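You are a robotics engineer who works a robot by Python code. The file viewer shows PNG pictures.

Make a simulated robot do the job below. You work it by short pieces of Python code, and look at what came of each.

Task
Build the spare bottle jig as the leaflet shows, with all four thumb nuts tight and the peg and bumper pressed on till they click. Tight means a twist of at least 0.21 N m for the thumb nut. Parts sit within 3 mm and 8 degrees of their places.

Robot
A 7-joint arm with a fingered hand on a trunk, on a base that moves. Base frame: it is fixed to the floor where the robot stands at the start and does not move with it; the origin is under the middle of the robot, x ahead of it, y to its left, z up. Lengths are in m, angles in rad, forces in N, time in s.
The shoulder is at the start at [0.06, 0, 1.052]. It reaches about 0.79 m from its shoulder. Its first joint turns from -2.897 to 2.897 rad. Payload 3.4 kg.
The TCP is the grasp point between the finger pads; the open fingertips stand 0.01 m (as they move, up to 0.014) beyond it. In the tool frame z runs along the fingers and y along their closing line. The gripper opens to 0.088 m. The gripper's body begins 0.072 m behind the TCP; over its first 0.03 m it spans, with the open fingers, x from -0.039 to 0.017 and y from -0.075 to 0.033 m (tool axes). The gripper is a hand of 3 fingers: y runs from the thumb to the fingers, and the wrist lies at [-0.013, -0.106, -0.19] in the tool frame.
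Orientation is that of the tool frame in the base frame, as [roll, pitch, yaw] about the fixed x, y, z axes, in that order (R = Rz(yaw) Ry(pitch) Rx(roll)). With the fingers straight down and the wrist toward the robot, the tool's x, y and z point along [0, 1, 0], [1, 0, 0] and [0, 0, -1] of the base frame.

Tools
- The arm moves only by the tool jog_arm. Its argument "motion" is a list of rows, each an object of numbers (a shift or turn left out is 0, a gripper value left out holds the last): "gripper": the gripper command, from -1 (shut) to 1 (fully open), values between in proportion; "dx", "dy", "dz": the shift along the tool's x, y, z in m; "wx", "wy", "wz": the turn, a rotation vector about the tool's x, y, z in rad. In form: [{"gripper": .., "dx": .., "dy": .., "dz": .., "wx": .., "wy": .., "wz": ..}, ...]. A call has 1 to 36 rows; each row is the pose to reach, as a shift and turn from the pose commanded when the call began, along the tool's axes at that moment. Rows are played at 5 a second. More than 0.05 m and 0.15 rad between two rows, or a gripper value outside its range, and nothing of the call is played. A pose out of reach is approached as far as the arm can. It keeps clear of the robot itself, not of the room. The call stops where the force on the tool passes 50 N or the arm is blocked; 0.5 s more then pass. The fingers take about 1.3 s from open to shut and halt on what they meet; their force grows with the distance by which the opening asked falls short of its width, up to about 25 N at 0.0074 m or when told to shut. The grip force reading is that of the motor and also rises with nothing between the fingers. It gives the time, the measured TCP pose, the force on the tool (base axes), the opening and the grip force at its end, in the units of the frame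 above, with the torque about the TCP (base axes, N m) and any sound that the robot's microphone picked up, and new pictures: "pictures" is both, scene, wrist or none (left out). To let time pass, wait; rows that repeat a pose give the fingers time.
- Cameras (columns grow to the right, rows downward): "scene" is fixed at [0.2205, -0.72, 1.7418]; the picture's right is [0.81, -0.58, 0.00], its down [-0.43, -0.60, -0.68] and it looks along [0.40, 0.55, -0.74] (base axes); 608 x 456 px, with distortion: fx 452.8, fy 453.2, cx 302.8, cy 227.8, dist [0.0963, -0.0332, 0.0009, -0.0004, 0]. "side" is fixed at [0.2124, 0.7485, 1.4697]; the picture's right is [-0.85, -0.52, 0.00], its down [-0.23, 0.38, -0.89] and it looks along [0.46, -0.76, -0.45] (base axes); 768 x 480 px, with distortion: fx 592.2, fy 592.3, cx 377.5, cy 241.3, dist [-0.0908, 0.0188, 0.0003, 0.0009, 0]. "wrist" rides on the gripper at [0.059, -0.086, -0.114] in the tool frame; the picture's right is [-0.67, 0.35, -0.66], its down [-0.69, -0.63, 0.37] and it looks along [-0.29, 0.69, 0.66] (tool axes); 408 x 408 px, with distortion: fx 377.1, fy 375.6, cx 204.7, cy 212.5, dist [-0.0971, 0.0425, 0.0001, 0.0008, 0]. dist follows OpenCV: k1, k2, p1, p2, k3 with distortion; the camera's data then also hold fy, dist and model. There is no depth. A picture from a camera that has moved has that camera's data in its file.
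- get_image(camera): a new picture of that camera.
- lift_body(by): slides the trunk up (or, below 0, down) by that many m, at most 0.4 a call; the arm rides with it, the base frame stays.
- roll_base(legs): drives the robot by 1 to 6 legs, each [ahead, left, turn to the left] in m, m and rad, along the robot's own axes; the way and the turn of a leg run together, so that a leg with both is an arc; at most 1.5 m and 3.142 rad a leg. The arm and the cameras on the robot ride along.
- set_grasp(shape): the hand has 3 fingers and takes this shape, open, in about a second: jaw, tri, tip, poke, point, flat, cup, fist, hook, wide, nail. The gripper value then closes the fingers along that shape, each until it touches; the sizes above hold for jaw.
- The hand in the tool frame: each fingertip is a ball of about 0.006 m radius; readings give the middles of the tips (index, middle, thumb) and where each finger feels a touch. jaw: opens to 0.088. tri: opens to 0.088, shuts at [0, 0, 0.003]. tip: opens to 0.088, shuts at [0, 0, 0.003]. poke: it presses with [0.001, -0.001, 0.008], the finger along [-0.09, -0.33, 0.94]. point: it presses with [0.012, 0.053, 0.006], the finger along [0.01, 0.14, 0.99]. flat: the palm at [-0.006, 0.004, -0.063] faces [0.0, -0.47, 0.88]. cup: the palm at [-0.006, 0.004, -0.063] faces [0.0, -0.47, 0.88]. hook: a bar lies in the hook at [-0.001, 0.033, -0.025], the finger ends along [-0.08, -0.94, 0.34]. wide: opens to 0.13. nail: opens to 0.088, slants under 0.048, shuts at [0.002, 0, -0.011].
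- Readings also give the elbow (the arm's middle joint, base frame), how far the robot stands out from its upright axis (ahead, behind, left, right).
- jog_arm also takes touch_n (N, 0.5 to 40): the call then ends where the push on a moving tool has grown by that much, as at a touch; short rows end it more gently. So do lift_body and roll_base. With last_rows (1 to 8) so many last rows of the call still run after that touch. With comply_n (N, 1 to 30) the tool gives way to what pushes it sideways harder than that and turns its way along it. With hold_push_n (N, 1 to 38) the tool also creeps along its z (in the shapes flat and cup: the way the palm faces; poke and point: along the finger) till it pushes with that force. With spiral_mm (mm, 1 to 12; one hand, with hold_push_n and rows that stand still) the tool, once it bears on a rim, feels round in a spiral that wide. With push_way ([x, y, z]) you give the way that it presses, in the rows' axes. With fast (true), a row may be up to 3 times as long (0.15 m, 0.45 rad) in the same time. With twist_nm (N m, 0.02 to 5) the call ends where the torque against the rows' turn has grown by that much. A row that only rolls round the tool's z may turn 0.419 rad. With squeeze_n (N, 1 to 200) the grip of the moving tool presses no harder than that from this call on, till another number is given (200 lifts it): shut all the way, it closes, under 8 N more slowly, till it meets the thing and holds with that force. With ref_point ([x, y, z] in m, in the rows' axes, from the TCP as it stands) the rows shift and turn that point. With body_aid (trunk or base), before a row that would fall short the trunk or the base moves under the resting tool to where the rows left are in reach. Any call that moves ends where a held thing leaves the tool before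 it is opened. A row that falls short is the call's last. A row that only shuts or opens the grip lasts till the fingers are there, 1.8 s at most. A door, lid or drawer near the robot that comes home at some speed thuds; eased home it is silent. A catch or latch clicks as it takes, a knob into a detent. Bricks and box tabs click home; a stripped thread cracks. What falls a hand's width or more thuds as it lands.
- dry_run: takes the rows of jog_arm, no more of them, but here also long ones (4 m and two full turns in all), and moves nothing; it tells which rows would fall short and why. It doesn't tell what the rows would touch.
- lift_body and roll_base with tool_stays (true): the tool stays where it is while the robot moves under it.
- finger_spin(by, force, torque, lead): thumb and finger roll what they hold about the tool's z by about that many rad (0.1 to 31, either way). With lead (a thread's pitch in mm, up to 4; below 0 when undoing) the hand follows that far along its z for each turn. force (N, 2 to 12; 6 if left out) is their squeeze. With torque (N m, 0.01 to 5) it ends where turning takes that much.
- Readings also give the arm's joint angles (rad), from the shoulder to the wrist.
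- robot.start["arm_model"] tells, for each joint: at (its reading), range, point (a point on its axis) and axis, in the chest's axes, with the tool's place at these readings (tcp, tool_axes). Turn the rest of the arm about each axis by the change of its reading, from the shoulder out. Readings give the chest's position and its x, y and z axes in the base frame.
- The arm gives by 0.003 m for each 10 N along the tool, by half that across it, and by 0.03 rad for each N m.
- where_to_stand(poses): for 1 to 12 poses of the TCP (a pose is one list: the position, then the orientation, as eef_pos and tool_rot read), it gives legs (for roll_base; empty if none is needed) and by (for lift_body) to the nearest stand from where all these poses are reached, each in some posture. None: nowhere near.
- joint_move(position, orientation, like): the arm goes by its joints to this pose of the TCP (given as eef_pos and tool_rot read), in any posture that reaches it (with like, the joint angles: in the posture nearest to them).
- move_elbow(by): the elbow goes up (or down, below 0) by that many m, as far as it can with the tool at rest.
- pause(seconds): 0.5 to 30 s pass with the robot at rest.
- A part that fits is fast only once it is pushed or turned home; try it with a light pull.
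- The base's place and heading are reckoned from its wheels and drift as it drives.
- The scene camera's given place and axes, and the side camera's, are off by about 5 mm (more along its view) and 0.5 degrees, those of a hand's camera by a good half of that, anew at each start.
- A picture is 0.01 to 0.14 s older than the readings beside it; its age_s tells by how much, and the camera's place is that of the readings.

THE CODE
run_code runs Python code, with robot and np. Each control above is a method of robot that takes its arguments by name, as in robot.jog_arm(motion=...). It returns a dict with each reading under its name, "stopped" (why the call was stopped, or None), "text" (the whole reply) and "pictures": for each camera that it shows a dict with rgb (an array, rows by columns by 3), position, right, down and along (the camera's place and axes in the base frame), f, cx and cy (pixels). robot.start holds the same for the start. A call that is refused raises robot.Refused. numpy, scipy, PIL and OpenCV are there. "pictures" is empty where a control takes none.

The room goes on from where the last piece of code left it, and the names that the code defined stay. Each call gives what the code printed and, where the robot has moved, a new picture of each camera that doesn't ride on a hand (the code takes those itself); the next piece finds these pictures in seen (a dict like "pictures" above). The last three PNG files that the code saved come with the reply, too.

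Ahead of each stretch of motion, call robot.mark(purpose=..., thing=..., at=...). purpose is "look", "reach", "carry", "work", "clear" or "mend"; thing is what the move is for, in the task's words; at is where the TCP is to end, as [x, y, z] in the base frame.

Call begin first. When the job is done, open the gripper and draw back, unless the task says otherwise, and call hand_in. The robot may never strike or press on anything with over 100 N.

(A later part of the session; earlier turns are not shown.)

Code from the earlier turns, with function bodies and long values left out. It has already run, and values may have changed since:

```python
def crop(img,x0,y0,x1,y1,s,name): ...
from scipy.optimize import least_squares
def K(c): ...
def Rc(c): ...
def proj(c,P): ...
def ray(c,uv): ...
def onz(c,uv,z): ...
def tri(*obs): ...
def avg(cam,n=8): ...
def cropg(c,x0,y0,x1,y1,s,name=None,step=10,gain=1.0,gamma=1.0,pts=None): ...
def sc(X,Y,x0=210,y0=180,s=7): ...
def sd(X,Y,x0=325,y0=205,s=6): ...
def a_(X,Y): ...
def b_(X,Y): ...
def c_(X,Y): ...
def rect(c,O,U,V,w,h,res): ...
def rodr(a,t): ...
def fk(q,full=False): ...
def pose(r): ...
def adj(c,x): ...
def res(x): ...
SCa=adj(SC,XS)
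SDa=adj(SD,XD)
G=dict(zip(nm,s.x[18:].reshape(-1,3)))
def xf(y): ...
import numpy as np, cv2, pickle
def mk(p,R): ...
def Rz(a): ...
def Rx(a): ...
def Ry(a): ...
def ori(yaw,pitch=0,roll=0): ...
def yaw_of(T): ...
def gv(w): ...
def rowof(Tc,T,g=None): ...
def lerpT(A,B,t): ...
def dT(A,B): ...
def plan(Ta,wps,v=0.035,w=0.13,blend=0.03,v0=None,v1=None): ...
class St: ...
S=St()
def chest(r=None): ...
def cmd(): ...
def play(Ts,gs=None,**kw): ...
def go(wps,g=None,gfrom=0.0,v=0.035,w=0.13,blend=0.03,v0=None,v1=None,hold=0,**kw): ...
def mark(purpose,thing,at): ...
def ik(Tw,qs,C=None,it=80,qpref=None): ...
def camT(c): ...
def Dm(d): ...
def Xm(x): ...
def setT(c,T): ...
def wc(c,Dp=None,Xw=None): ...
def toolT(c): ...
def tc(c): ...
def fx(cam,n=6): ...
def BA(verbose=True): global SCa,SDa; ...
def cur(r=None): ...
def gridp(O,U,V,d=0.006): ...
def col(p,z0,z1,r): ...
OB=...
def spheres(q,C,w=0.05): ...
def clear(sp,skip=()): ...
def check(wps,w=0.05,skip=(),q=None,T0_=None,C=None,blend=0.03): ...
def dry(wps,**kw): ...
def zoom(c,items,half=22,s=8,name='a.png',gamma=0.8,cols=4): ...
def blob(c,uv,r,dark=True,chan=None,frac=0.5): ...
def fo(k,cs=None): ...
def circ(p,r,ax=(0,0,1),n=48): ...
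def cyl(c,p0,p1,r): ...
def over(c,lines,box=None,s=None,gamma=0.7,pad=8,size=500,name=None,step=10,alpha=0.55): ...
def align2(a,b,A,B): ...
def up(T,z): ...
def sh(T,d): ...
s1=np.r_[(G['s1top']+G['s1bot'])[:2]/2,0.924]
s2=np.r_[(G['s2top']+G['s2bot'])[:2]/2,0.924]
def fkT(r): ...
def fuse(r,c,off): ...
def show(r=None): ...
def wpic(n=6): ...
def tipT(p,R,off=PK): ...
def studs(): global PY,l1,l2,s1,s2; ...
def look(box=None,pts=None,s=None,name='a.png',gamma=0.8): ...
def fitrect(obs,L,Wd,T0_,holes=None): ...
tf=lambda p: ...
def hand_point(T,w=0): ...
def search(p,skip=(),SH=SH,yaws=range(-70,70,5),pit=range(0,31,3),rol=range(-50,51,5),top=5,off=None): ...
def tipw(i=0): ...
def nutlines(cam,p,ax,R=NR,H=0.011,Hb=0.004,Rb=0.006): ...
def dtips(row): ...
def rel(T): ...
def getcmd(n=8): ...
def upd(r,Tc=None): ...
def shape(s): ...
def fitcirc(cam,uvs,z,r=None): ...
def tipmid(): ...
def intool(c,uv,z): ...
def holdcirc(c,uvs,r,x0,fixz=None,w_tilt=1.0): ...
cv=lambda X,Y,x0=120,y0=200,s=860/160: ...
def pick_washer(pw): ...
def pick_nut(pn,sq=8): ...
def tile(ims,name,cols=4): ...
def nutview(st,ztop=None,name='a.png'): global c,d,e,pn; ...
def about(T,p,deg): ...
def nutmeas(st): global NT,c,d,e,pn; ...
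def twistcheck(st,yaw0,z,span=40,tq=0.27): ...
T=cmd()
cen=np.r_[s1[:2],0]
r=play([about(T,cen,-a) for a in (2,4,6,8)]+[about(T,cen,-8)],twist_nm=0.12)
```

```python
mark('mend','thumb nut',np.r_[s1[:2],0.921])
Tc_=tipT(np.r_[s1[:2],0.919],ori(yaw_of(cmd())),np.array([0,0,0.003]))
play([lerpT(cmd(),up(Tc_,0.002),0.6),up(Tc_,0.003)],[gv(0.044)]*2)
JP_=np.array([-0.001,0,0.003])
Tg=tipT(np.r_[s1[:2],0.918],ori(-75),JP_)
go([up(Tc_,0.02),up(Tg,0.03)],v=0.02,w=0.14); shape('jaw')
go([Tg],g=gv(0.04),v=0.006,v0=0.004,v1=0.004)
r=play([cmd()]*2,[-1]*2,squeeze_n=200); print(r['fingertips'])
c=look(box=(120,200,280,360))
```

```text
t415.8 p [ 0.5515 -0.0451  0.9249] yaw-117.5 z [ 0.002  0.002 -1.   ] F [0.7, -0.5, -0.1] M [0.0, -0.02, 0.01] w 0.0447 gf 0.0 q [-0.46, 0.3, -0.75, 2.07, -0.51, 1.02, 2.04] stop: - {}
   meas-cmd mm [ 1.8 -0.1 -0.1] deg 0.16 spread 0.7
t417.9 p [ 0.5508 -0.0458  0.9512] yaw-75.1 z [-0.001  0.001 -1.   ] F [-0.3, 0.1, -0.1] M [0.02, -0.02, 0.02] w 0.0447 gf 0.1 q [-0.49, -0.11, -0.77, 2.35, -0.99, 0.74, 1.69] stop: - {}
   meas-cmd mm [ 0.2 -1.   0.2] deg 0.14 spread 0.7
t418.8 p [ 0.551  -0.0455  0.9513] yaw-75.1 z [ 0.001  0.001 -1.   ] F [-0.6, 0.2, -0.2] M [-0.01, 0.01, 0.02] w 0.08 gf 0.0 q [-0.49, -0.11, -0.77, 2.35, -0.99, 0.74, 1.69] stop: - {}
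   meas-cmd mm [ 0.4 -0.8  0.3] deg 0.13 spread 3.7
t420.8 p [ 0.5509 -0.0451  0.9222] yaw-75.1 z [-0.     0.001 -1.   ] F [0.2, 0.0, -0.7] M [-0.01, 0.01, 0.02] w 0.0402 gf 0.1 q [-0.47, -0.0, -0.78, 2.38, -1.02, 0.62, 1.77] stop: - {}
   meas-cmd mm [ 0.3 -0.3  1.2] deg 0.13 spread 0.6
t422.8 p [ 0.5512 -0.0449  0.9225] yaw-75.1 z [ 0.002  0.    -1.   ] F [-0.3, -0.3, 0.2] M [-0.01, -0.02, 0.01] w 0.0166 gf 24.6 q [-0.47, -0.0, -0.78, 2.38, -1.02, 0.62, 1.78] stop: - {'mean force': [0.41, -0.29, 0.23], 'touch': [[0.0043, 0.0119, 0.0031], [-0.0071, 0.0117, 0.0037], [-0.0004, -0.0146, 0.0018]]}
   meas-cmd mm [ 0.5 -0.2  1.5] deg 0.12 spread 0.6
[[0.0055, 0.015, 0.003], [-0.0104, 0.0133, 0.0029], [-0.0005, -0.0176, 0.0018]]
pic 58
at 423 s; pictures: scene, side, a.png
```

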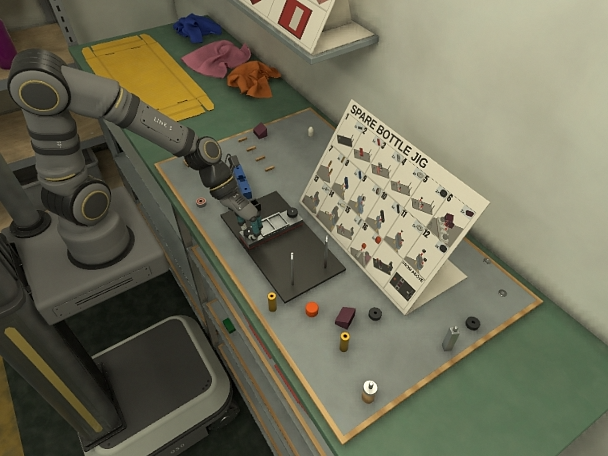

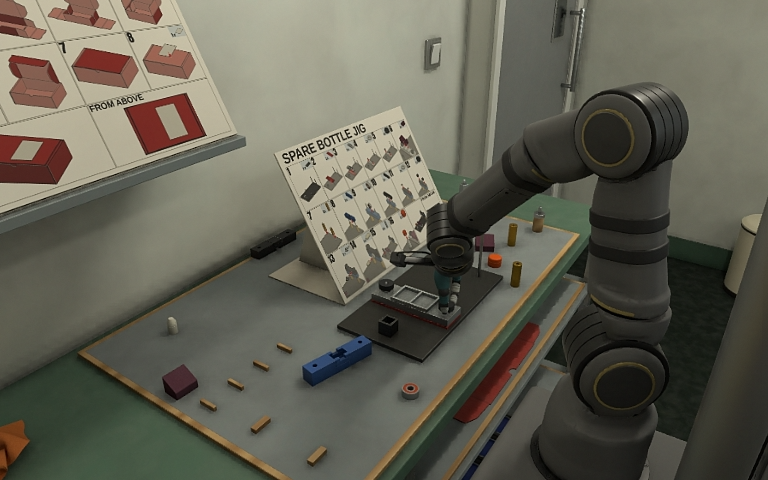

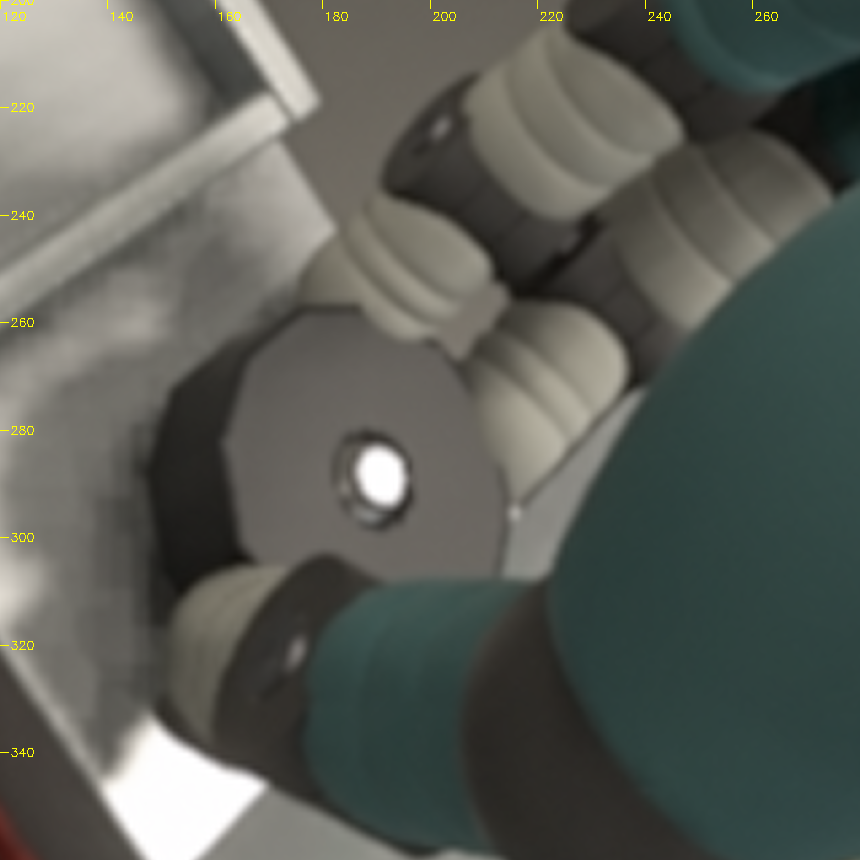

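```python
mark('work','thumb nut',cur())
def twist(st,tq=0.30,span=36):
    T=cmd(); cen=np.r_[st[:2],0]; y0=yaw_of(cur())
    r=play([about(T,cen,-a) for a in np.arange(1.5,span+0.1,1.5)],twist_nm=tq)
    print('turned deg',y0-yaw_of(cur()),'torque',r['wrist_torque'],r['fingertips']); return r
r=twist(s1)
c=look(box=(120,200,280,360))
```

```text
t427.5 p [ 0.5501 -0.045   0.922 ] yaw-96.0 z [-0.004 -0.002 -1.   ] F [-2.0, 1.0, 0.2] M [0.0, -0.02, 0.29] w 0.0158 gf 25.0 q [-0.48, 0.15, -0.74, 2.24, -0.77, 0.82, 1.93] stop: stopped in row 16: the torque grew by the amount asked; the commanded pose is now the meas {'touch': [[0.0073, 0.0108, 0.0033], [-0.0075, 0.0103, 0.0033], [-0.0003, -0.0134, 0.0021]]}
   meas-cmd mm [-0.2 -0.2  0.4] deg 0.28 spread 0.8
turned deg 20.950518522227924 torque [0.0, -0.02, 0.29] [[0.0071, 0.0124, 0.0036], [-0.0099, 0.0147, 0.003], [-0.0017, -0.0175, 0.0028]]
pic 59
at 428 s; pictures: scene, side, a.png
```

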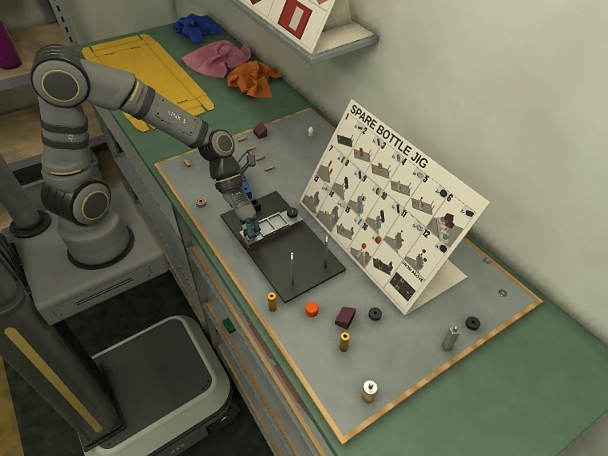

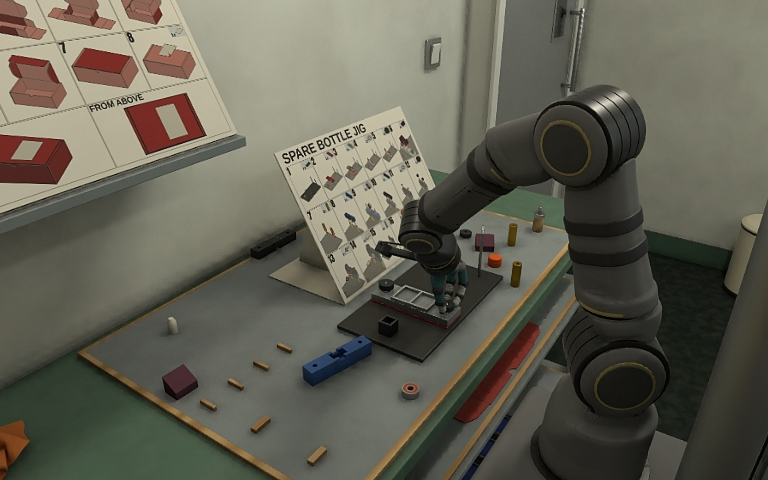

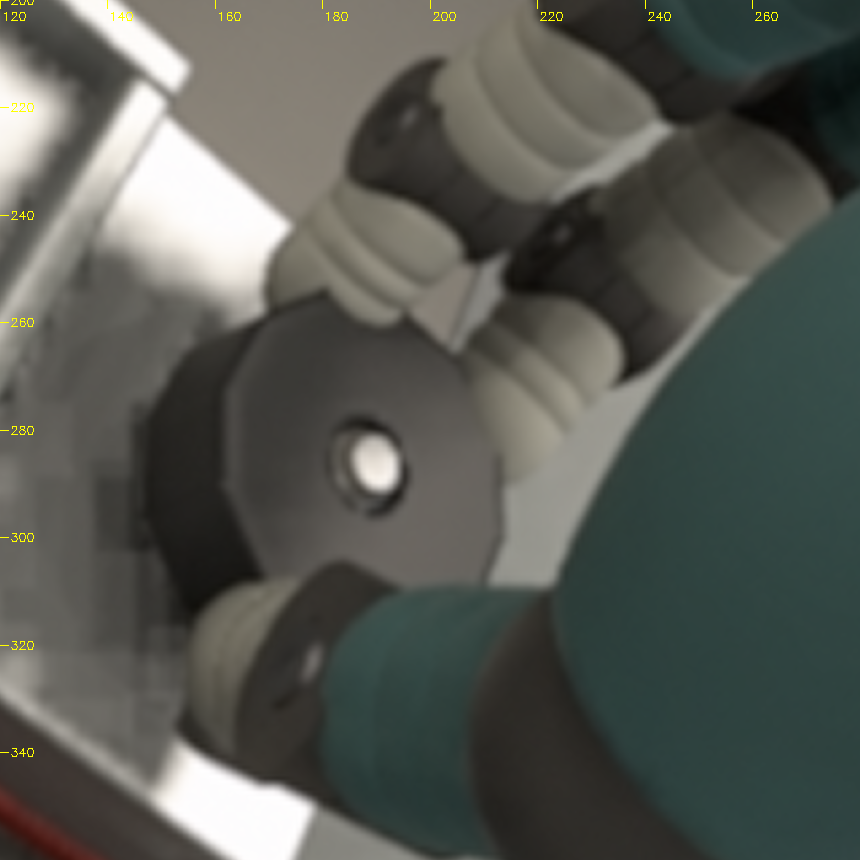

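```python
T=cmd(); mark('clear','thumb nut',up(T,0.03)); play([T],[gv(0.04)])
Tg=tipT(np.r_[s2[:2],0.9175],ori(-68),JP_)
wps=[up(T,0.03),up(Tg,0.03),Tg]; check(wps,0.04,blend=0.015)
mark('reach','thumb nut',Tg); go(wps,blend=0.015,v1=0.004)
mark('work','thumb nut',Tg)
r=play([cmd()]*2,[-1]*2); print(r['fingertips'])
r=twist(s2,0.30,30)
LU=G['leafTR']-G['leafTL']; LW=np.linalg.norm(LU); LU/=LW
LV=G['leafBL']-G['leafTL']; LH=np.linalg.norm(LV); LV/=LH
tile([rect(cc,G['leafTL']+LV*0.03+LU*0.343,LU,LV,0.075,0.092,0.00016) for cc in (wc(0),SCa,SDa)],'a.png')
```

```text
t429.6 p [ 0.5505 -0.044   0.9217] yaw-96.4 z [-0.005 -0.002 -1.   ] F [0.2, -0.2, 0.9] M [-0.03, 0.04, 0.03] w 0.0395 gf 0.1 q [-0.48, 0.16, -0.74, 2.24, -0.76, 0.82, 1.93] stop: - {'mean force': [-0.4, -0.08, 0.28]}
   meas-cmd mm [0.3 0.8 0.1] deg 0.29 spread 0.6
rows 8 ikerr 0.0000 q [-0.31  0.42 -0.62  1.91 -0.54  0.53  1.34] [(0.013, 'prop', 'finger', 5), (0.024, 's2', 'thumb', 7), (0.035, 's1', 'thumb', 0), (0.051, 'leaf', 'finger', 7)]
t432.2 p [ 0.6755 -0.0493  0.9212] yaw-68.0 z [ 0.004  0.002 -1.   ] F [-0.4, -1.0, -0.4] M [-0.02, -0.03, 0.0] w 0.0395 gf 0.0 q [-0.29, 0.42, -0.6, 1.91, -0.55, 0.53, 1.36] stop: - {}
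   meas-cmd mm [1.2 0.9 0.8] deg 0.23 spread 0.5
t433.7 p [ 0.675  -0.05    0.9202] yaw-68.0 z [ 0.004  0.002 -1.   ] F [-0.2, 0.3, 1.3] M [0.0, -0.01, 0.02] w 0.0212 gf 17.9 q [-0.29, 0.42, -0.6, 1.91, -0.55, 0.53, 1.36] stop: - {'mean force': [0.07, -0.57, 0.09], 'touch': [[0.004, 0.0123, 0.003], [-0.0082, 0.0121, 0.0033], [0.0005, -0.013, 0.0016]]}
   meas-cmd mm [ 0.7  0.2 -0.2] deg 0.22 spread 0.5
[[0.0053, 0.0162, 0.0025], [-0.0102, 0.015, 0.003], [-0.0006, -0.0168, 0.0021]]
t439.5 p [ 0.6784 -0.0513  0.9202] yaw-97.5 z [ 0.005 -0.002 -1.   ] F [6.0, -1.9, -0.3] M [-0.09, 0.0, 0.22] w 0.019 gf 24.9 q [-0.33, 0.61, -0.63, 1.66, -0.38, 0.92, 1.68] stop: - {'touch': [[0.0047, 0.0104, 0.0018], [-0.0072, 0.0139, 0.0032], [0.0004, -0.0115, 0.0015]]}
   meas-cmd mm [ 3.9 -0.6 -0.2] deg 0.57 spread 1.1
turned deg 29.47835733371906 torque [-0.09, 0.0, 0.22] [[0.0071, 0.0119, 0.0014], [-0.0073, 0.0166, 0.0024], [0.0005, -0.0145, 0.0021]]
at 440 s; pictures: scene, side, a.png
```

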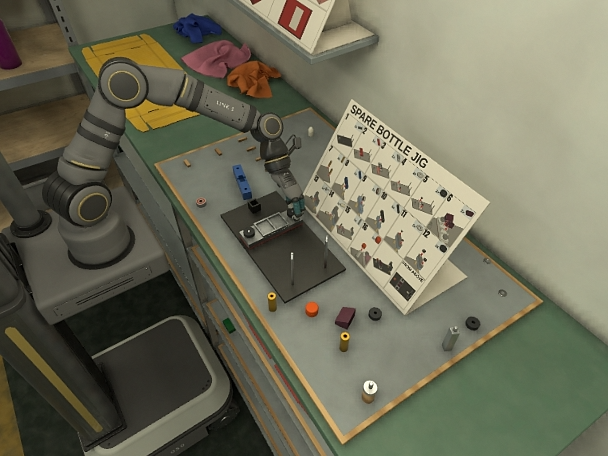

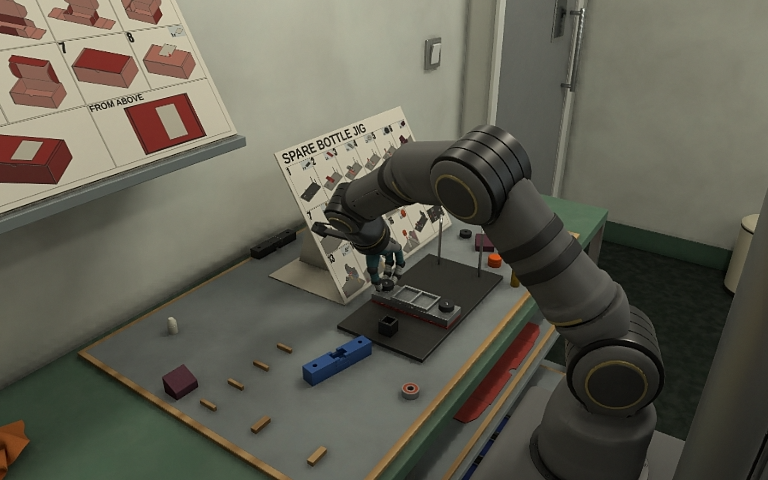

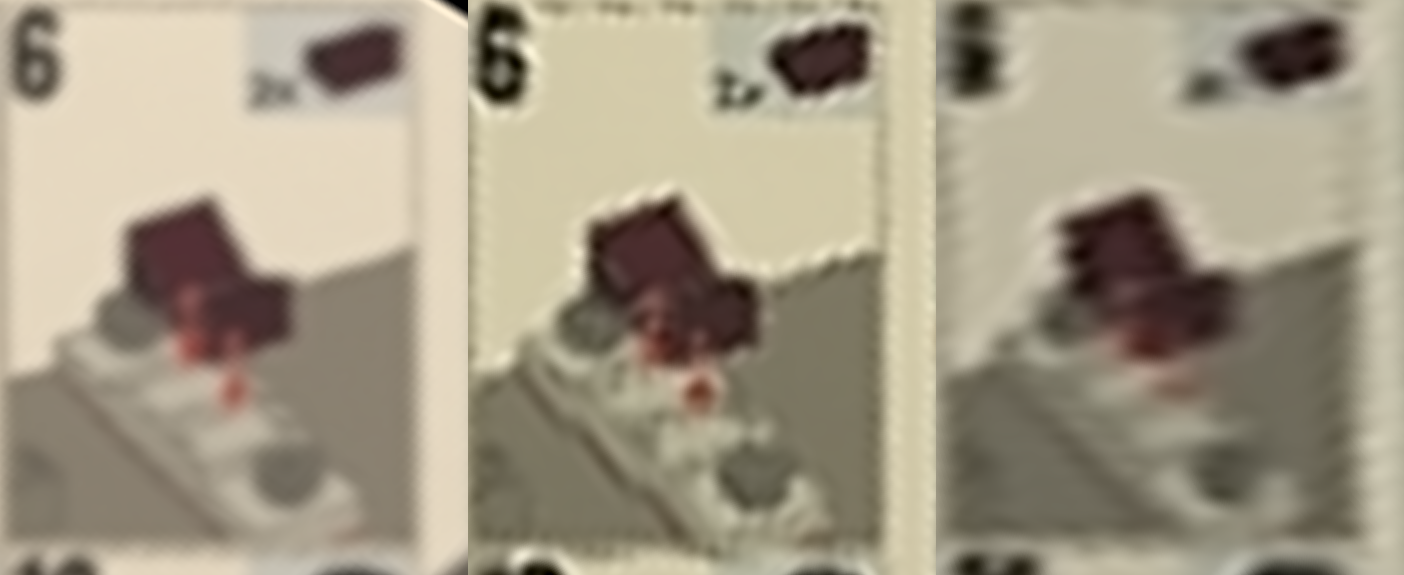

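```python
c=wc(wpic())
def topview(cam,cen,half=0.018,res=0.00007): return rect(cam,np.array(cen)+[half,half,0],np.array([0,-1.,0]),np.array([-1.,0,0]),2*half,2*half,res)
g_=lambda im:(255*(im/255.)**0.6).astype(np.uint8)
tile([g_(topview(wc(i),np.r_[s2[:2],0.923])) for i in (51,52,c['id'])]+[g_(topview(wc(i),np.r_[s1[:2],0.923])) for i in (57,58,59)],'a.png',3)
print([l['text'][-120:] for l in S.log[-1:]]); print([ (l['time_s'],{k:v for k,v in l.items() if 'sound' in k or 'hear' in k}) for l in S.log if any('sound' in k or 'hear' in k for k in l)])
```

```text
pic 60
['tion: [0.197, 0.1505, 1.0513]\nchest axes: [[0.9988, -0.0485, -0.0007], [0.0485, 0.9988, -0.0003], [0.0007, 0.0002, 1.0]]']
[]
at 440 s; pictures: a.png
```

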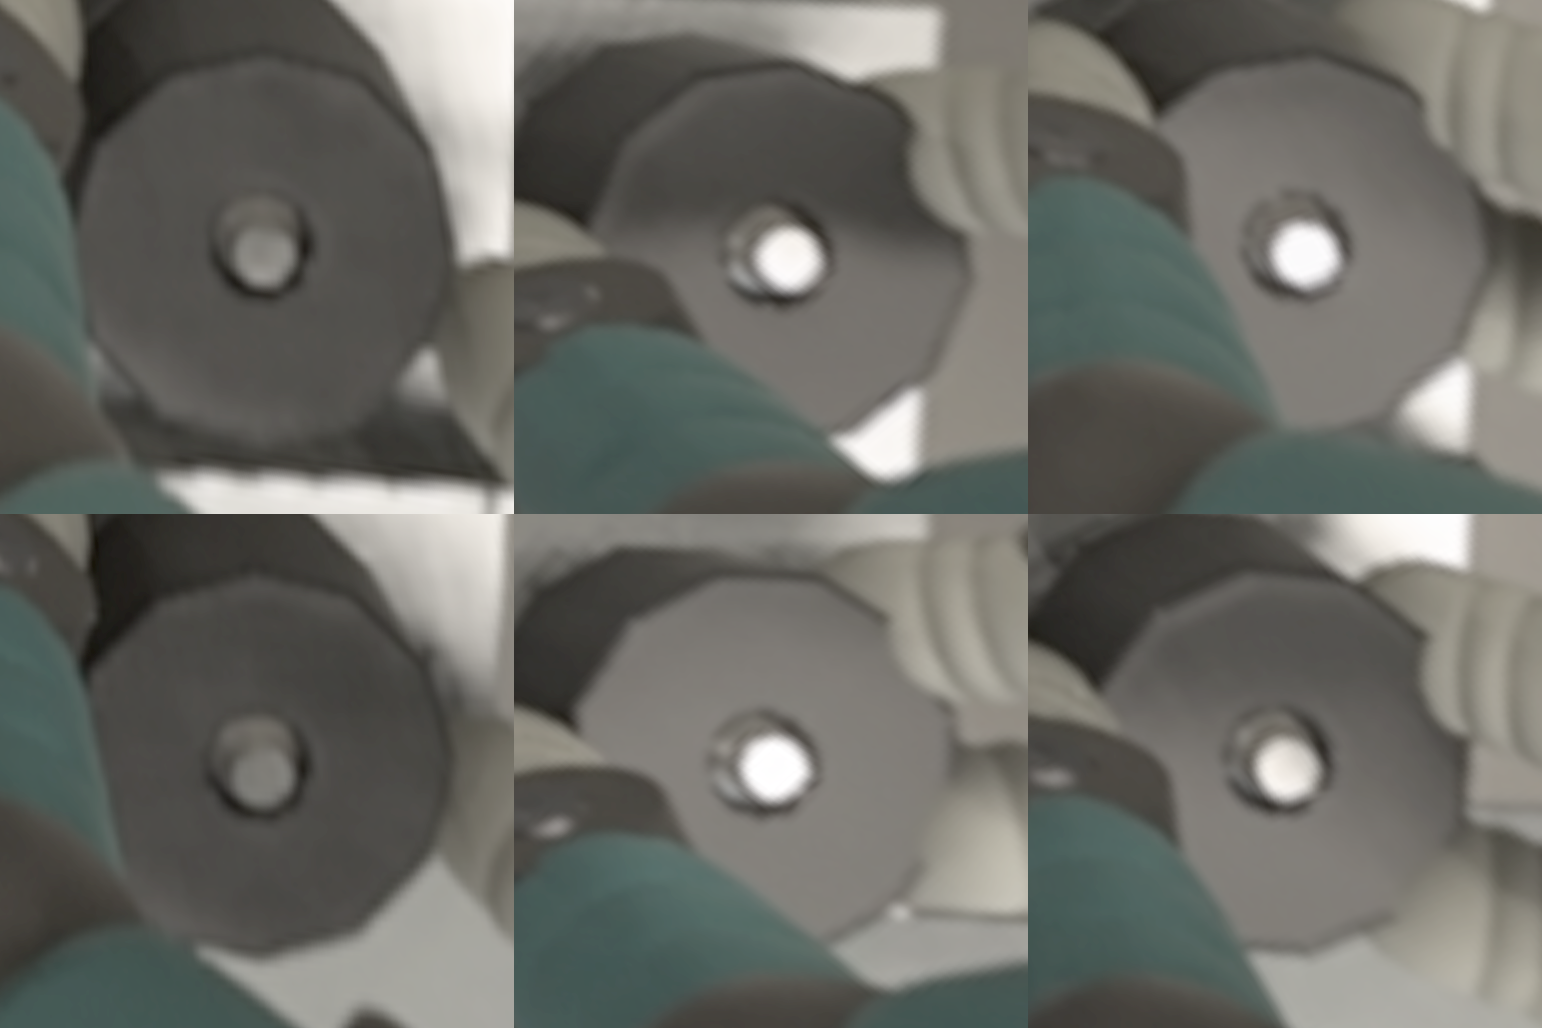

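```python
zf=0.913
def tv(cam,cen,hx,hy,res,gam=0.7,step=0.01):
    "top view: image up=+x, right=-y, with world grid ticks"
    im=rect(cam,np.array(cen)+[hx,hy,0],np.array([0,-1.,0]),np.array([-1.,0,0]),2*hy,2*hx,res); im=(255*(im/255.)**gam).astype(np.uint8).copy()
    for x in np.arange(np.ceil((cen[0]-hx)/step)*step,cen[0]+hx,step):
        Y=int(round((cen[0]+hx-x)/res)); cv2.line(im,(0,Y),(10,Y),(255,255,0),1); cv2.putText(im,'%.0f'%(x*1000),(12,Y+4),0,0.4,(255,255,0),1)
    for y in np.arange(np.ceil((cen[1]-hy)/step)*step,cen[1]+hy,step):
        X=int(round((cen[1]+hy-y)/res)); cv2.line(im,(X,0),(X,10),(255,255,0),1); cv2.putText(im,'%.0f'%(y*1000),(X-12,22),0,0.4,(255,255,0),1)
    return im
e=fx('scene'); d=fx('side')
tile([tv(cc,[0.612,-0.048,zf],0.045,0.032,0.000125) for cc in (wc(17),wc(58),e)],'a.png')
tile([cropg(wc(16),250,25,315,95,8,step=10,gamma=0.7),cropg(SCa,328,300,362,334,15,step=5,gamma=0.7),cropg(wc(0),195,215,240,265,11,step=10,gamma=0.7)],'b.png')
```

```text
at 440 s; pictures: a.png, b.png
```

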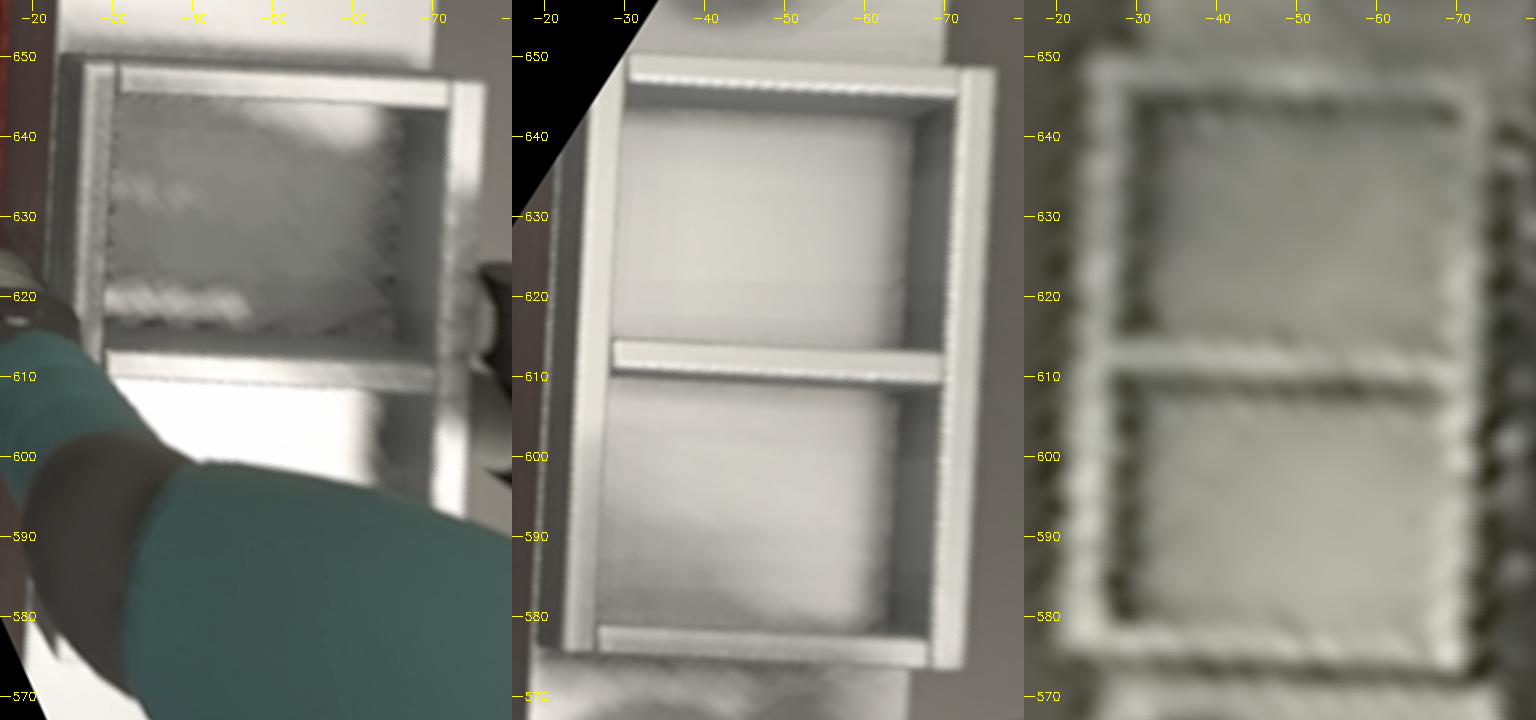

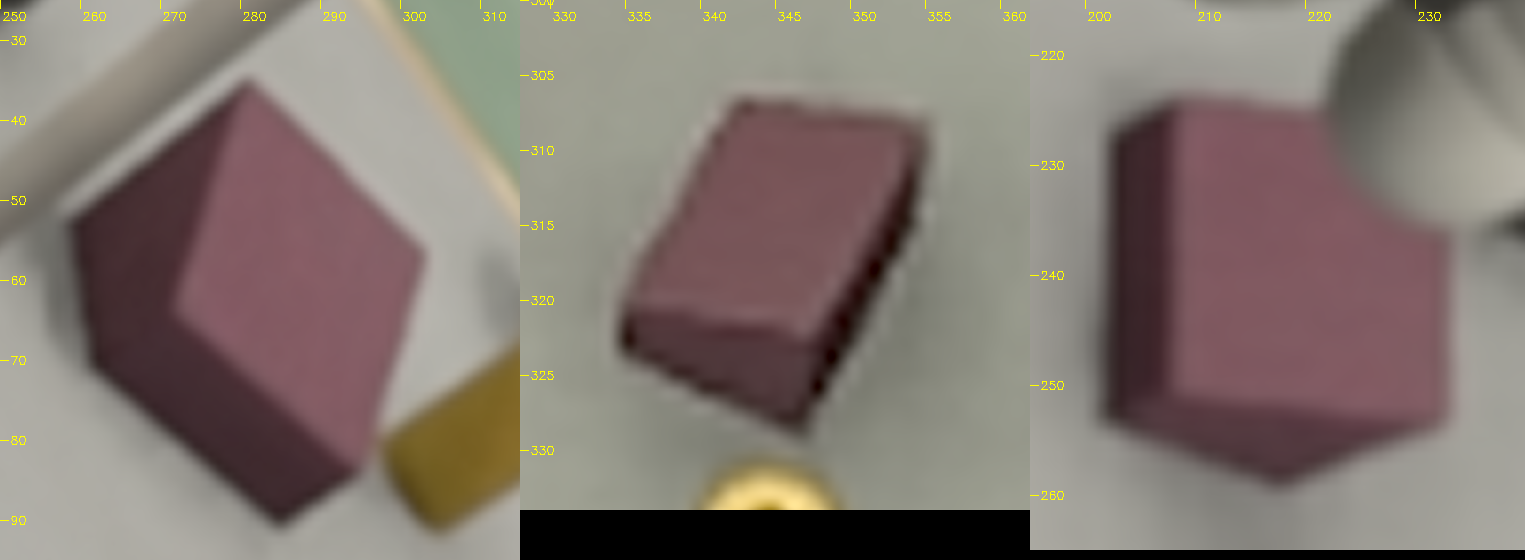

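```python
def wpts(a,b,h0,h1): return dict(lo_a=(-a,b,h0),lo_b=(-a,-b,h0),hi_a=(a,b,h1),hi_b=(a,-b,h1),bla=(-a,b,0),blb=(-a,-b,0),bha=(a,b,0),bhb=(a,-b,0))
f1=lambda X,Y:(250+X/8,25+Y/8); f2=lambda X,Y:(328+(X-520)/15,300+Y/15); f3=lambda X,Y:(195+(X-1030)/11,215+Y/11)
ob=[(wc(16),k,f1(*u)) for k,u in dict(hi_a=(249,77),hi_b=(428,254),lo_a=(173,312),lo_b=(357,472),bla=(91,362),blb=(283,528),bha=(68,222)).items()]
ob+=[(SCa,k,f2(*u)) for k,u in dict(lo_a=(735,98),hi_a=(930,120),hi_b=(816,335),lo_b=(622,305),blb=(621,353),bhb=(807,437)).items()]
ob+=[(wc(0),k,f3(*u)) for k,u in dict(lo_a=(1178,95),lo_b=(1172,395),bla=(1108,130),blb=(1100,422),hi_b=(1450,425),bhb=(1282,490)).items()]
def f(x,ob=ob):
    P=wpts(*x[4:8]); T=mk(x[:3],Rz(np.degrees(x[3]))); return np.concatenate([proj(cam,T[:3,:3]@P[k]+T[:3,3])[0]-uv for cam,k,uv in ob])
s=least_squares(f,[0.61,-0.35,0.879,-1.0,0.015,0.02,0.012,0.029],x_scale=0.001); print(s.x,np.degrees(s.x[3]),f(s.x).round(1))
WD=s.x[4:8]; TWR=mk(s.x[:3],Rz(np.degrees(s.x[3])))
ob2=[(SDa,k,b_(*u)) for k,u in dict(hi_a=(413,730),hi_b=(510,670),lo_b=(573,745),lo_a=(478,803),bla=(478,829),bha=(427,792),blb=(574,770)).items()]+[(SCa,k,a_(*u)) for k,u in dict(hi_a=(694,131),hi_b=(728,170),lo_a=(648,176),blb=(688,228),bhb=(732,208)).items()]+[(wc(20),'hi_b',(82,74)),(wc(20),'bhb',(40,128.5))]
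s=least_squares(lambda x:f(np.r_[x,WD],ob2),[0.81,0.32,0.879,-0.1],x_scale=0.001); print(s.x,np.degrees(s.x[3]),f(np.r_[s.x,WD],ob2).round(1))
TWL=mk(s.x[:3],Rz(np.degrees(s.x[3])))
```

```text
[ 0.5999 -0.3505  0.8798 -1.1217  0.0143  0.0193  0.0124  0.0284] -64.26624005331666 [-0.2 -0.2 -0.1 -0.3 -0.2 -0.6  0.2  0.1  0.1  0.6 -0.3 -0.3  0.2 -0.8 -0.1 -0.  -0.4 -0.1 -0.2 -0.4 -0.1 -0.1 -0.4 -0.2 -0.6 -0.1 -0.3  0.4 -0.2
  0.1 -0.1  0.4 -0.   0.5 -0.2 -0.1 -0.1  0.3]
[ 0.8115  0.3201  0.8799 -0.1139] -6.5234630219491585 [ 0.4 -0.4  0.3  0.2 -0.6 -0.4 -0.8 -0.   0.6  0.7  0.5  0.7  0.4  0.4  0.1 -0.  -0.1 -0.1 -0.1 -0.6 -1.1  0.6 -0.2  1.2  0.1  0.1  0.3 -0.4]
at 440 s; pictures: none, as the robot has not moved
```

```python
import inspect
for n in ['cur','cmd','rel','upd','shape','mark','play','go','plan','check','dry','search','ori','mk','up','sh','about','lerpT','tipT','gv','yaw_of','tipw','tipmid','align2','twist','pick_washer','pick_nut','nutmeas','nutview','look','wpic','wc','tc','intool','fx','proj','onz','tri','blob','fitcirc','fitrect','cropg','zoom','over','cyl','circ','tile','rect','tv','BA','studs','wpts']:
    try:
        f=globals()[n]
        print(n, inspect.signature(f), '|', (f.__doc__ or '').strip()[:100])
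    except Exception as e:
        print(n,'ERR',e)
print(list(OB.keys()))
print(G)
print(np.round(cur(),4)); print(np.round(cmd(),4))
```

```text
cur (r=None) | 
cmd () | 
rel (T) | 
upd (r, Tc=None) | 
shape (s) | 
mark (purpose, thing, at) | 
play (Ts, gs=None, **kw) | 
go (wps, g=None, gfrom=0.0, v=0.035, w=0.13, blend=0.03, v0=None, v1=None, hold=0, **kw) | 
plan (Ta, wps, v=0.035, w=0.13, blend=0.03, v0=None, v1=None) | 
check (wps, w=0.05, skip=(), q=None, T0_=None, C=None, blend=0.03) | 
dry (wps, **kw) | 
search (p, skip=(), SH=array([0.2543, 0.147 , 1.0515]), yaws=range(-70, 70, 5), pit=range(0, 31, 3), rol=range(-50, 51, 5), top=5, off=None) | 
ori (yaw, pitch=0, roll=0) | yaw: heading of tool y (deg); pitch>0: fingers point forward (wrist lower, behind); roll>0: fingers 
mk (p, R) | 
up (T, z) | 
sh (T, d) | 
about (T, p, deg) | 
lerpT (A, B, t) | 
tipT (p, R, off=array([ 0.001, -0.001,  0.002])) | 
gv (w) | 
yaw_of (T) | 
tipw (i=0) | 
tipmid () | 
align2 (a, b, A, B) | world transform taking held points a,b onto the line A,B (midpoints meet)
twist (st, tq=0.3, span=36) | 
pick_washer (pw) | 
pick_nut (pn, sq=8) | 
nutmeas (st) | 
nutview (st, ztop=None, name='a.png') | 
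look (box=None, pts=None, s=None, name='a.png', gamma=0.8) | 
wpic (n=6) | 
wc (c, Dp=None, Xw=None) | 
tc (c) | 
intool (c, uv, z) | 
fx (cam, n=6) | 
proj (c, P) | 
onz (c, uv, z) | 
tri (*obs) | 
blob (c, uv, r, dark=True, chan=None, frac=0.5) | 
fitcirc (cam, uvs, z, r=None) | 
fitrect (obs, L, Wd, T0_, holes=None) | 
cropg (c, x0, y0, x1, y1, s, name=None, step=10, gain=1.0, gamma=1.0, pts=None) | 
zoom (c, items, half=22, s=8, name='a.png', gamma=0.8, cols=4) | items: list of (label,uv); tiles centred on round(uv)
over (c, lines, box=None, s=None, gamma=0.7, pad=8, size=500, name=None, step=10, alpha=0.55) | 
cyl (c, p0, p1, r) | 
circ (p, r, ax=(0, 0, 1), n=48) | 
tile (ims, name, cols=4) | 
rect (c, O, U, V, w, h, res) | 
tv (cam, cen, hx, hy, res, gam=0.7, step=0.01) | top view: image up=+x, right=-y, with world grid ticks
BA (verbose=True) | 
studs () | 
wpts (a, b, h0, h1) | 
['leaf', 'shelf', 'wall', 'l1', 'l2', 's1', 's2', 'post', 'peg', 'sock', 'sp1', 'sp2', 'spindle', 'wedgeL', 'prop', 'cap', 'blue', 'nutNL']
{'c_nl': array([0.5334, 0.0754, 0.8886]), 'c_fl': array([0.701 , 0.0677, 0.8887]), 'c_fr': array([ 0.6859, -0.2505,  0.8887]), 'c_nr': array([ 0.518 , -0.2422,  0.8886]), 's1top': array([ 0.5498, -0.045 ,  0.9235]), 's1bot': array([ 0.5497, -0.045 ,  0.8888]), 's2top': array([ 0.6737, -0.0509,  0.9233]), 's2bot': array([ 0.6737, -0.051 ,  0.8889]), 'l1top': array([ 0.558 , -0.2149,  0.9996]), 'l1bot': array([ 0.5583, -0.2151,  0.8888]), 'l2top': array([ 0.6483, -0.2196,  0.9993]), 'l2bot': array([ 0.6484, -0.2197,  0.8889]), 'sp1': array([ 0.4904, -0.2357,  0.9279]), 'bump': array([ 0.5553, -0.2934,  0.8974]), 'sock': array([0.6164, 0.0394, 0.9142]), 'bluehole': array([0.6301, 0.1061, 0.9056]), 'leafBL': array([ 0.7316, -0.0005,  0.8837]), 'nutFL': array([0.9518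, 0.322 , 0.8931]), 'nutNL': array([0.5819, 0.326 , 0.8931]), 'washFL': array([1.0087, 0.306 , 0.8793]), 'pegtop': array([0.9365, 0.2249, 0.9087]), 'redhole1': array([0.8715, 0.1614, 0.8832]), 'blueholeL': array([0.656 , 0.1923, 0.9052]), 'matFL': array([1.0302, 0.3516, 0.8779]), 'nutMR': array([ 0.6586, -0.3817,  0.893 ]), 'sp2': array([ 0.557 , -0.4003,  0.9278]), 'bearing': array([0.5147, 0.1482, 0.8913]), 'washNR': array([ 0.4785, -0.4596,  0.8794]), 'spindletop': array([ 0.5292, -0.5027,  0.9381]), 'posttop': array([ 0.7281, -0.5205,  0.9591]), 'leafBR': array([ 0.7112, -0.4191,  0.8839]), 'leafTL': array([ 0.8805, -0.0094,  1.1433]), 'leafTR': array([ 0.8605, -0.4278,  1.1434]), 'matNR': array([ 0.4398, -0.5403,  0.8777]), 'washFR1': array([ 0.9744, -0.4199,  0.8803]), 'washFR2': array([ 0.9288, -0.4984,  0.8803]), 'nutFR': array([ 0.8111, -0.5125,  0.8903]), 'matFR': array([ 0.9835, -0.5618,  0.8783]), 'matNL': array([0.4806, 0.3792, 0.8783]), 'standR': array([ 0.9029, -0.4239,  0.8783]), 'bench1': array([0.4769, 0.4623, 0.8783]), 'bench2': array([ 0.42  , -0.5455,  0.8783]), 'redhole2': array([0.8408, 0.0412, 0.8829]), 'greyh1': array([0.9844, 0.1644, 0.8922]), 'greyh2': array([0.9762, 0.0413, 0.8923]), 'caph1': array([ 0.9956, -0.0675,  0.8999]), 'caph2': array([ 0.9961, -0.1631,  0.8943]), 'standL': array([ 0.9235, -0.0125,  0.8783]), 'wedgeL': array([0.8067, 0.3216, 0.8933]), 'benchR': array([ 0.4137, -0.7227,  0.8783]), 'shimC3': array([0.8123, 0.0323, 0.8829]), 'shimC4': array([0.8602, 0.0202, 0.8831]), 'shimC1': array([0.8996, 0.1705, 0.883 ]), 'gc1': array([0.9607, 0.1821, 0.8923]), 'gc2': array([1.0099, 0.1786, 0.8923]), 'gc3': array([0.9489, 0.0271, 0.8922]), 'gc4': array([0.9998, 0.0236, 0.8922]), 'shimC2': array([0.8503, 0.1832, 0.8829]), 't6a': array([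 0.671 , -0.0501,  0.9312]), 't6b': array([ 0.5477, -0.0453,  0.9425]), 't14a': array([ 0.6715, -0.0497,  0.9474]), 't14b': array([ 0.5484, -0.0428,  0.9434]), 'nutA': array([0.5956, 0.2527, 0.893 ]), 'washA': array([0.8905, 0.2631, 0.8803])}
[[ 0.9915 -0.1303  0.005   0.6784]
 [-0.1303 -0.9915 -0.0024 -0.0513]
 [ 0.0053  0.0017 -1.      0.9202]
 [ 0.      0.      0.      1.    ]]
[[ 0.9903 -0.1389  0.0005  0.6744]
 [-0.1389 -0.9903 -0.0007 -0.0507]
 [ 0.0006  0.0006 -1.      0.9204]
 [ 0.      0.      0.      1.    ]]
at 440 s; pictures: none, as the robot has not moved
```

```python
import dis
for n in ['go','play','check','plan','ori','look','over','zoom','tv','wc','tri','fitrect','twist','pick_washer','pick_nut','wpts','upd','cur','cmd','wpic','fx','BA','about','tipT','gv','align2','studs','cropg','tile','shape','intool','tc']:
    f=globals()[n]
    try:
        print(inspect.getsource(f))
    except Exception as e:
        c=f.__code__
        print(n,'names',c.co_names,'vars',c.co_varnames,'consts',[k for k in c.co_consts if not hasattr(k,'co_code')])
print({k:(type(v).__name__, np.shape(v) if isinstance(v,np.ndarray) else v) for k,v in OB.items()})
```

```text
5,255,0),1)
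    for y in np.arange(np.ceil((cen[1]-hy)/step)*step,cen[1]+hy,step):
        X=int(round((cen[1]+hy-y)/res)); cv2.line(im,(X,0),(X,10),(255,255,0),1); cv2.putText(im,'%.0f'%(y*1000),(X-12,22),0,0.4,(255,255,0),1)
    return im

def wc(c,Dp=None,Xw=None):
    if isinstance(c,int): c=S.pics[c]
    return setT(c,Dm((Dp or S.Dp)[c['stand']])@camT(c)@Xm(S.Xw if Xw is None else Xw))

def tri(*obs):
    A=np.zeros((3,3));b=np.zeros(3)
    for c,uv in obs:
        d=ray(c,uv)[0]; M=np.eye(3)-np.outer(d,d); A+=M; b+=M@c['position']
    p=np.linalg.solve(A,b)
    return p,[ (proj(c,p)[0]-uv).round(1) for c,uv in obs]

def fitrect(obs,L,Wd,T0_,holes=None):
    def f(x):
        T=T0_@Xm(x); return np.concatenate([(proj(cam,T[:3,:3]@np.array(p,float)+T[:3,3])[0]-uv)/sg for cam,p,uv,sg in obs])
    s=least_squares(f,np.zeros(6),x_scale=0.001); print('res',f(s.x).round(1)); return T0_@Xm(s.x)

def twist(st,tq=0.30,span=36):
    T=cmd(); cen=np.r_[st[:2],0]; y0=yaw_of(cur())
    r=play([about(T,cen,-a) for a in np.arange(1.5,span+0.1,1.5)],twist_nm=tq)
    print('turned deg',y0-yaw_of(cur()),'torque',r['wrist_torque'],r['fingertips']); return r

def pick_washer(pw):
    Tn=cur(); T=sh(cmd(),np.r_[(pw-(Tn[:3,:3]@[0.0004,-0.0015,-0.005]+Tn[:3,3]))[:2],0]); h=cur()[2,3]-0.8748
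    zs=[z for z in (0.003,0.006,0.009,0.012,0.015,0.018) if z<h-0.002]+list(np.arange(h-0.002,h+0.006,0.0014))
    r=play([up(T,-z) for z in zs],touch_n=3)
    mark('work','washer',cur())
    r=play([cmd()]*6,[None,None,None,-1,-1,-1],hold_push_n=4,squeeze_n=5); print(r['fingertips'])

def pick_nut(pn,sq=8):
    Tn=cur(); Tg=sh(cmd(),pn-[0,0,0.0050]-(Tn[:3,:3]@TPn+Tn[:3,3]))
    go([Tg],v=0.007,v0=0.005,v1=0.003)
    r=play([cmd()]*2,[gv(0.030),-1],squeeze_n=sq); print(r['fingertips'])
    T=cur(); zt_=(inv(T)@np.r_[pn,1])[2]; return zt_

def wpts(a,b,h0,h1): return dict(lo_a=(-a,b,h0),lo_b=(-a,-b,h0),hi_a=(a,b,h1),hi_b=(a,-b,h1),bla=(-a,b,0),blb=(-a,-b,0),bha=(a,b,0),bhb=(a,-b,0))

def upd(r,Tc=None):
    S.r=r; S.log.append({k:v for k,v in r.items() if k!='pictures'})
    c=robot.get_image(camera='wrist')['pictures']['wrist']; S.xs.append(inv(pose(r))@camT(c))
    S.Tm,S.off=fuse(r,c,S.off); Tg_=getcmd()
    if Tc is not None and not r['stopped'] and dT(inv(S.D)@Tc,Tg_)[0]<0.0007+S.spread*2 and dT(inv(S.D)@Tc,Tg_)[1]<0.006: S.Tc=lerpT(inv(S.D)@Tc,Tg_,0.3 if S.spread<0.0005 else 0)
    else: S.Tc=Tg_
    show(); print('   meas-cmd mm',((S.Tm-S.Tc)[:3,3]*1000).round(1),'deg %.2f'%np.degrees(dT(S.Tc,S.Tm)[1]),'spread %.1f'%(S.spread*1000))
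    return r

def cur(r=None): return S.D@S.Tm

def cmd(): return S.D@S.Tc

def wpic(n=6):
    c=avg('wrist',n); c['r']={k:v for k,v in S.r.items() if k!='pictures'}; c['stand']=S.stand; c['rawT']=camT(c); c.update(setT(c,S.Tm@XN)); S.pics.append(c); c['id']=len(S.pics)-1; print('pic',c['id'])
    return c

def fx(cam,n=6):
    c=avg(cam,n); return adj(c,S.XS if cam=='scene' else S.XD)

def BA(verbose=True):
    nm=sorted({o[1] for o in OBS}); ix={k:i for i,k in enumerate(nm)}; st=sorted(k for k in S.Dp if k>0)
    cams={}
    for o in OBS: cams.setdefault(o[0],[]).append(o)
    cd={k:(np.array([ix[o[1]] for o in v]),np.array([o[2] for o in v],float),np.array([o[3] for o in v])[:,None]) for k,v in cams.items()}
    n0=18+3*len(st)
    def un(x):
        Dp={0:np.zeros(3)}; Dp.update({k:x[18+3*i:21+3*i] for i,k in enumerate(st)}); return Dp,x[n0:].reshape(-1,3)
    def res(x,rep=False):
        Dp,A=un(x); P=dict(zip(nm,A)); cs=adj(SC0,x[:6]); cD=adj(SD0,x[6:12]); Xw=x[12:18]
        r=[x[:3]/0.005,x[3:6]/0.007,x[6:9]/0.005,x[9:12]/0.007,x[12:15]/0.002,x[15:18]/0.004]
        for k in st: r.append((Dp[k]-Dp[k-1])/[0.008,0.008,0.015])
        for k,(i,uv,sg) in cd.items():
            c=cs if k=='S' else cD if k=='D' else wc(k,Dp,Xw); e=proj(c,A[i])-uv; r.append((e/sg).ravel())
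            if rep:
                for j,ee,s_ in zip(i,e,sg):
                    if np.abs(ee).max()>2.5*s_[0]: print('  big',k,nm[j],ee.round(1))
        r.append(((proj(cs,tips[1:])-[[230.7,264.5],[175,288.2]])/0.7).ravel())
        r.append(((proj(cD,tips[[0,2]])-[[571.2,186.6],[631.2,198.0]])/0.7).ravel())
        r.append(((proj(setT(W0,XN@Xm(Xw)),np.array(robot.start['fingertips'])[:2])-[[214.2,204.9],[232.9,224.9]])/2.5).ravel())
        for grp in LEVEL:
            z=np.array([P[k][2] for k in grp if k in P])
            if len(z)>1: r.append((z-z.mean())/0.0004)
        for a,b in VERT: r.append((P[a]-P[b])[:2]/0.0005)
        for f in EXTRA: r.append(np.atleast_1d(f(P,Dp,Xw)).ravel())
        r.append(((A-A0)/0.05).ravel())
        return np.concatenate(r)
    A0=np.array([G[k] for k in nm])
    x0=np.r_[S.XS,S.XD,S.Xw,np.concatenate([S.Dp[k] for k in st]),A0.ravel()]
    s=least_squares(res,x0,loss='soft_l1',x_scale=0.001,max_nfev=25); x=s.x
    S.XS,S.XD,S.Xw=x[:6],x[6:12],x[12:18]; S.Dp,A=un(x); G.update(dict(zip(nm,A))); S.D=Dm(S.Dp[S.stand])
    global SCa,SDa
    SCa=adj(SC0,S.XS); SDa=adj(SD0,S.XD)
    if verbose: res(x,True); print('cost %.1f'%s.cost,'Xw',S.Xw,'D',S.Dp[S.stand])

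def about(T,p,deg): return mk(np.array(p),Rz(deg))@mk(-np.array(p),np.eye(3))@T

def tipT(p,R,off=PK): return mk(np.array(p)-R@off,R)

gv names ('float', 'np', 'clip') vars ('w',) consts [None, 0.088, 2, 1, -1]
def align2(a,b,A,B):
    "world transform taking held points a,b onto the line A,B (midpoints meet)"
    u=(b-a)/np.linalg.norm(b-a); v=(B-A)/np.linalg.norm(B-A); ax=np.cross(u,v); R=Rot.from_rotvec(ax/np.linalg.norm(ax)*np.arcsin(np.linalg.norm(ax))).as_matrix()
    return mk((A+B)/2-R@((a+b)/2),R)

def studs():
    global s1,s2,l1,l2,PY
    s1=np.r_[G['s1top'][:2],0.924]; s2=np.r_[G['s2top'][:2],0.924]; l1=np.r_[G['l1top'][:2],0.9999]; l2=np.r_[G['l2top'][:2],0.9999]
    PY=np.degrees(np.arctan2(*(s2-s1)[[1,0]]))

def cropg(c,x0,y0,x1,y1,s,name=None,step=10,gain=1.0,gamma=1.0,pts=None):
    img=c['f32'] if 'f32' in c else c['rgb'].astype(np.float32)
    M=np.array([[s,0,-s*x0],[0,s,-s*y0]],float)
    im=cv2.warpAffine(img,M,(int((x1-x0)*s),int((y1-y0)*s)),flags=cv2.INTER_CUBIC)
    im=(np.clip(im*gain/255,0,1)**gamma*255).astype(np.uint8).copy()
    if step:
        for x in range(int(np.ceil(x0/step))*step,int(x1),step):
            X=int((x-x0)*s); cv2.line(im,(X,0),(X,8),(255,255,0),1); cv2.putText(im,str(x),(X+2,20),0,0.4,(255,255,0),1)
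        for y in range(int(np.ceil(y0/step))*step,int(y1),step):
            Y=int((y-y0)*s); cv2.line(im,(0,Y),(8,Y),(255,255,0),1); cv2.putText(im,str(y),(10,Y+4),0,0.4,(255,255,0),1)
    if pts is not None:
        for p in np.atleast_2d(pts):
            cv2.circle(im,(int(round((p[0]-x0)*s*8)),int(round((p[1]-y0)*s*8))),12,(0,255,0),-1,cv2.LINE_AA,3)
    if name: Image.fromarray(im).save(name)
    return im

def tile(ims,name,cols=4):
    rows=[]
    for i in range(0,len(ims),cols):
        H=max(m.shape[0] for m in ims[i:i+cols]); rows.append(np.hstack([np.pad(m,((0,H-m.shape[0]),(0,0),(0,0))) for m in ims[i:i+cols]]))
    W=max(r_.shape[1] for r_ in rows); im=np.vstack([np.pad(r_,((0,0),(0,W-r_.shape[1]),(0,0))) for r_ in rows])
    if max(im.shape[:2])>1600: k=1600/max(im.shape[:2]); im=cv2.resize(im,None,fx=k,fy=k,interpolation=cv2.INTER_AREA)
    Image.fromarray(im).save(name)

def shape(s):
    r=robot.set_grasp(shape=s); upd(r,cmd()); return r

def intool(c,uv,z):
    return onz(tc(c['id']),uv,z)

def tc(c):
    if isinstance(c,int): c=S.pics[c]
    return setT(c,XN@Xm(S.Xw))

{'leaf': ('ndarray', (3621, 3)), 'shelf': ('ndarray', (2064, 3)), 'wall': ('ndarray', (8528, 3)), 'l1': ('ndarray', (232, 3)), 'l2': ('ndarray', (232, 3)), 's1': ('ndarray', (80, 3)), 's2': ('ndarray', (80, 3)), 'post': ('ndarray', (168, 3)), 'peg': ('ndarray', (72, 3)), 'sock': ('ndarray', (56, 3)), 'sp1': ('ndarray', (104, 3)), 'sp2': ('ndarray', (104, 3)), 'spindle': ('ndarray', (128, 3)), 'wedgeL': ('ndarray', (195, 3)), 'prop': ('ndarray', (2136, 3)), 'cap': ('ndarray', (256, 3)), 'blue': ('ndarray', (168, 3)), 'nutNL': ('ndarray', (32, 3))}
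at 440 s; pictures: none, as the robot has not moved
```

```python
cs=fx('scene'); cd_=fx('side')
cropg(cs,150,60,608,400,3,'a.png',step=20,gamma=0.8)
cropg(cd_,150,120,768,480,2.4,'b.png',step=20,gamma=0.8)
print(TWL,TWR,WD)
```

```text
[[ 0.9935  0.1136  0.      0.8115]
 [-0.1136  0.9935 -0.      0.3201]
 [-0.      0.      1.      0.8799]
 [ 0.      0.      0.      1.    ]] [[ 0.4342  0.9008  0.      0.5999]
 [-0.9008  0.4342 -0.     -0.3505]
 [-0.      0.      1.      0.8798]
 [ 0.      0.      0.      1.    ]] [0.0143 0.0193 0.0124 0.0284]
at 440 s; pictures: a.png, b.png
```

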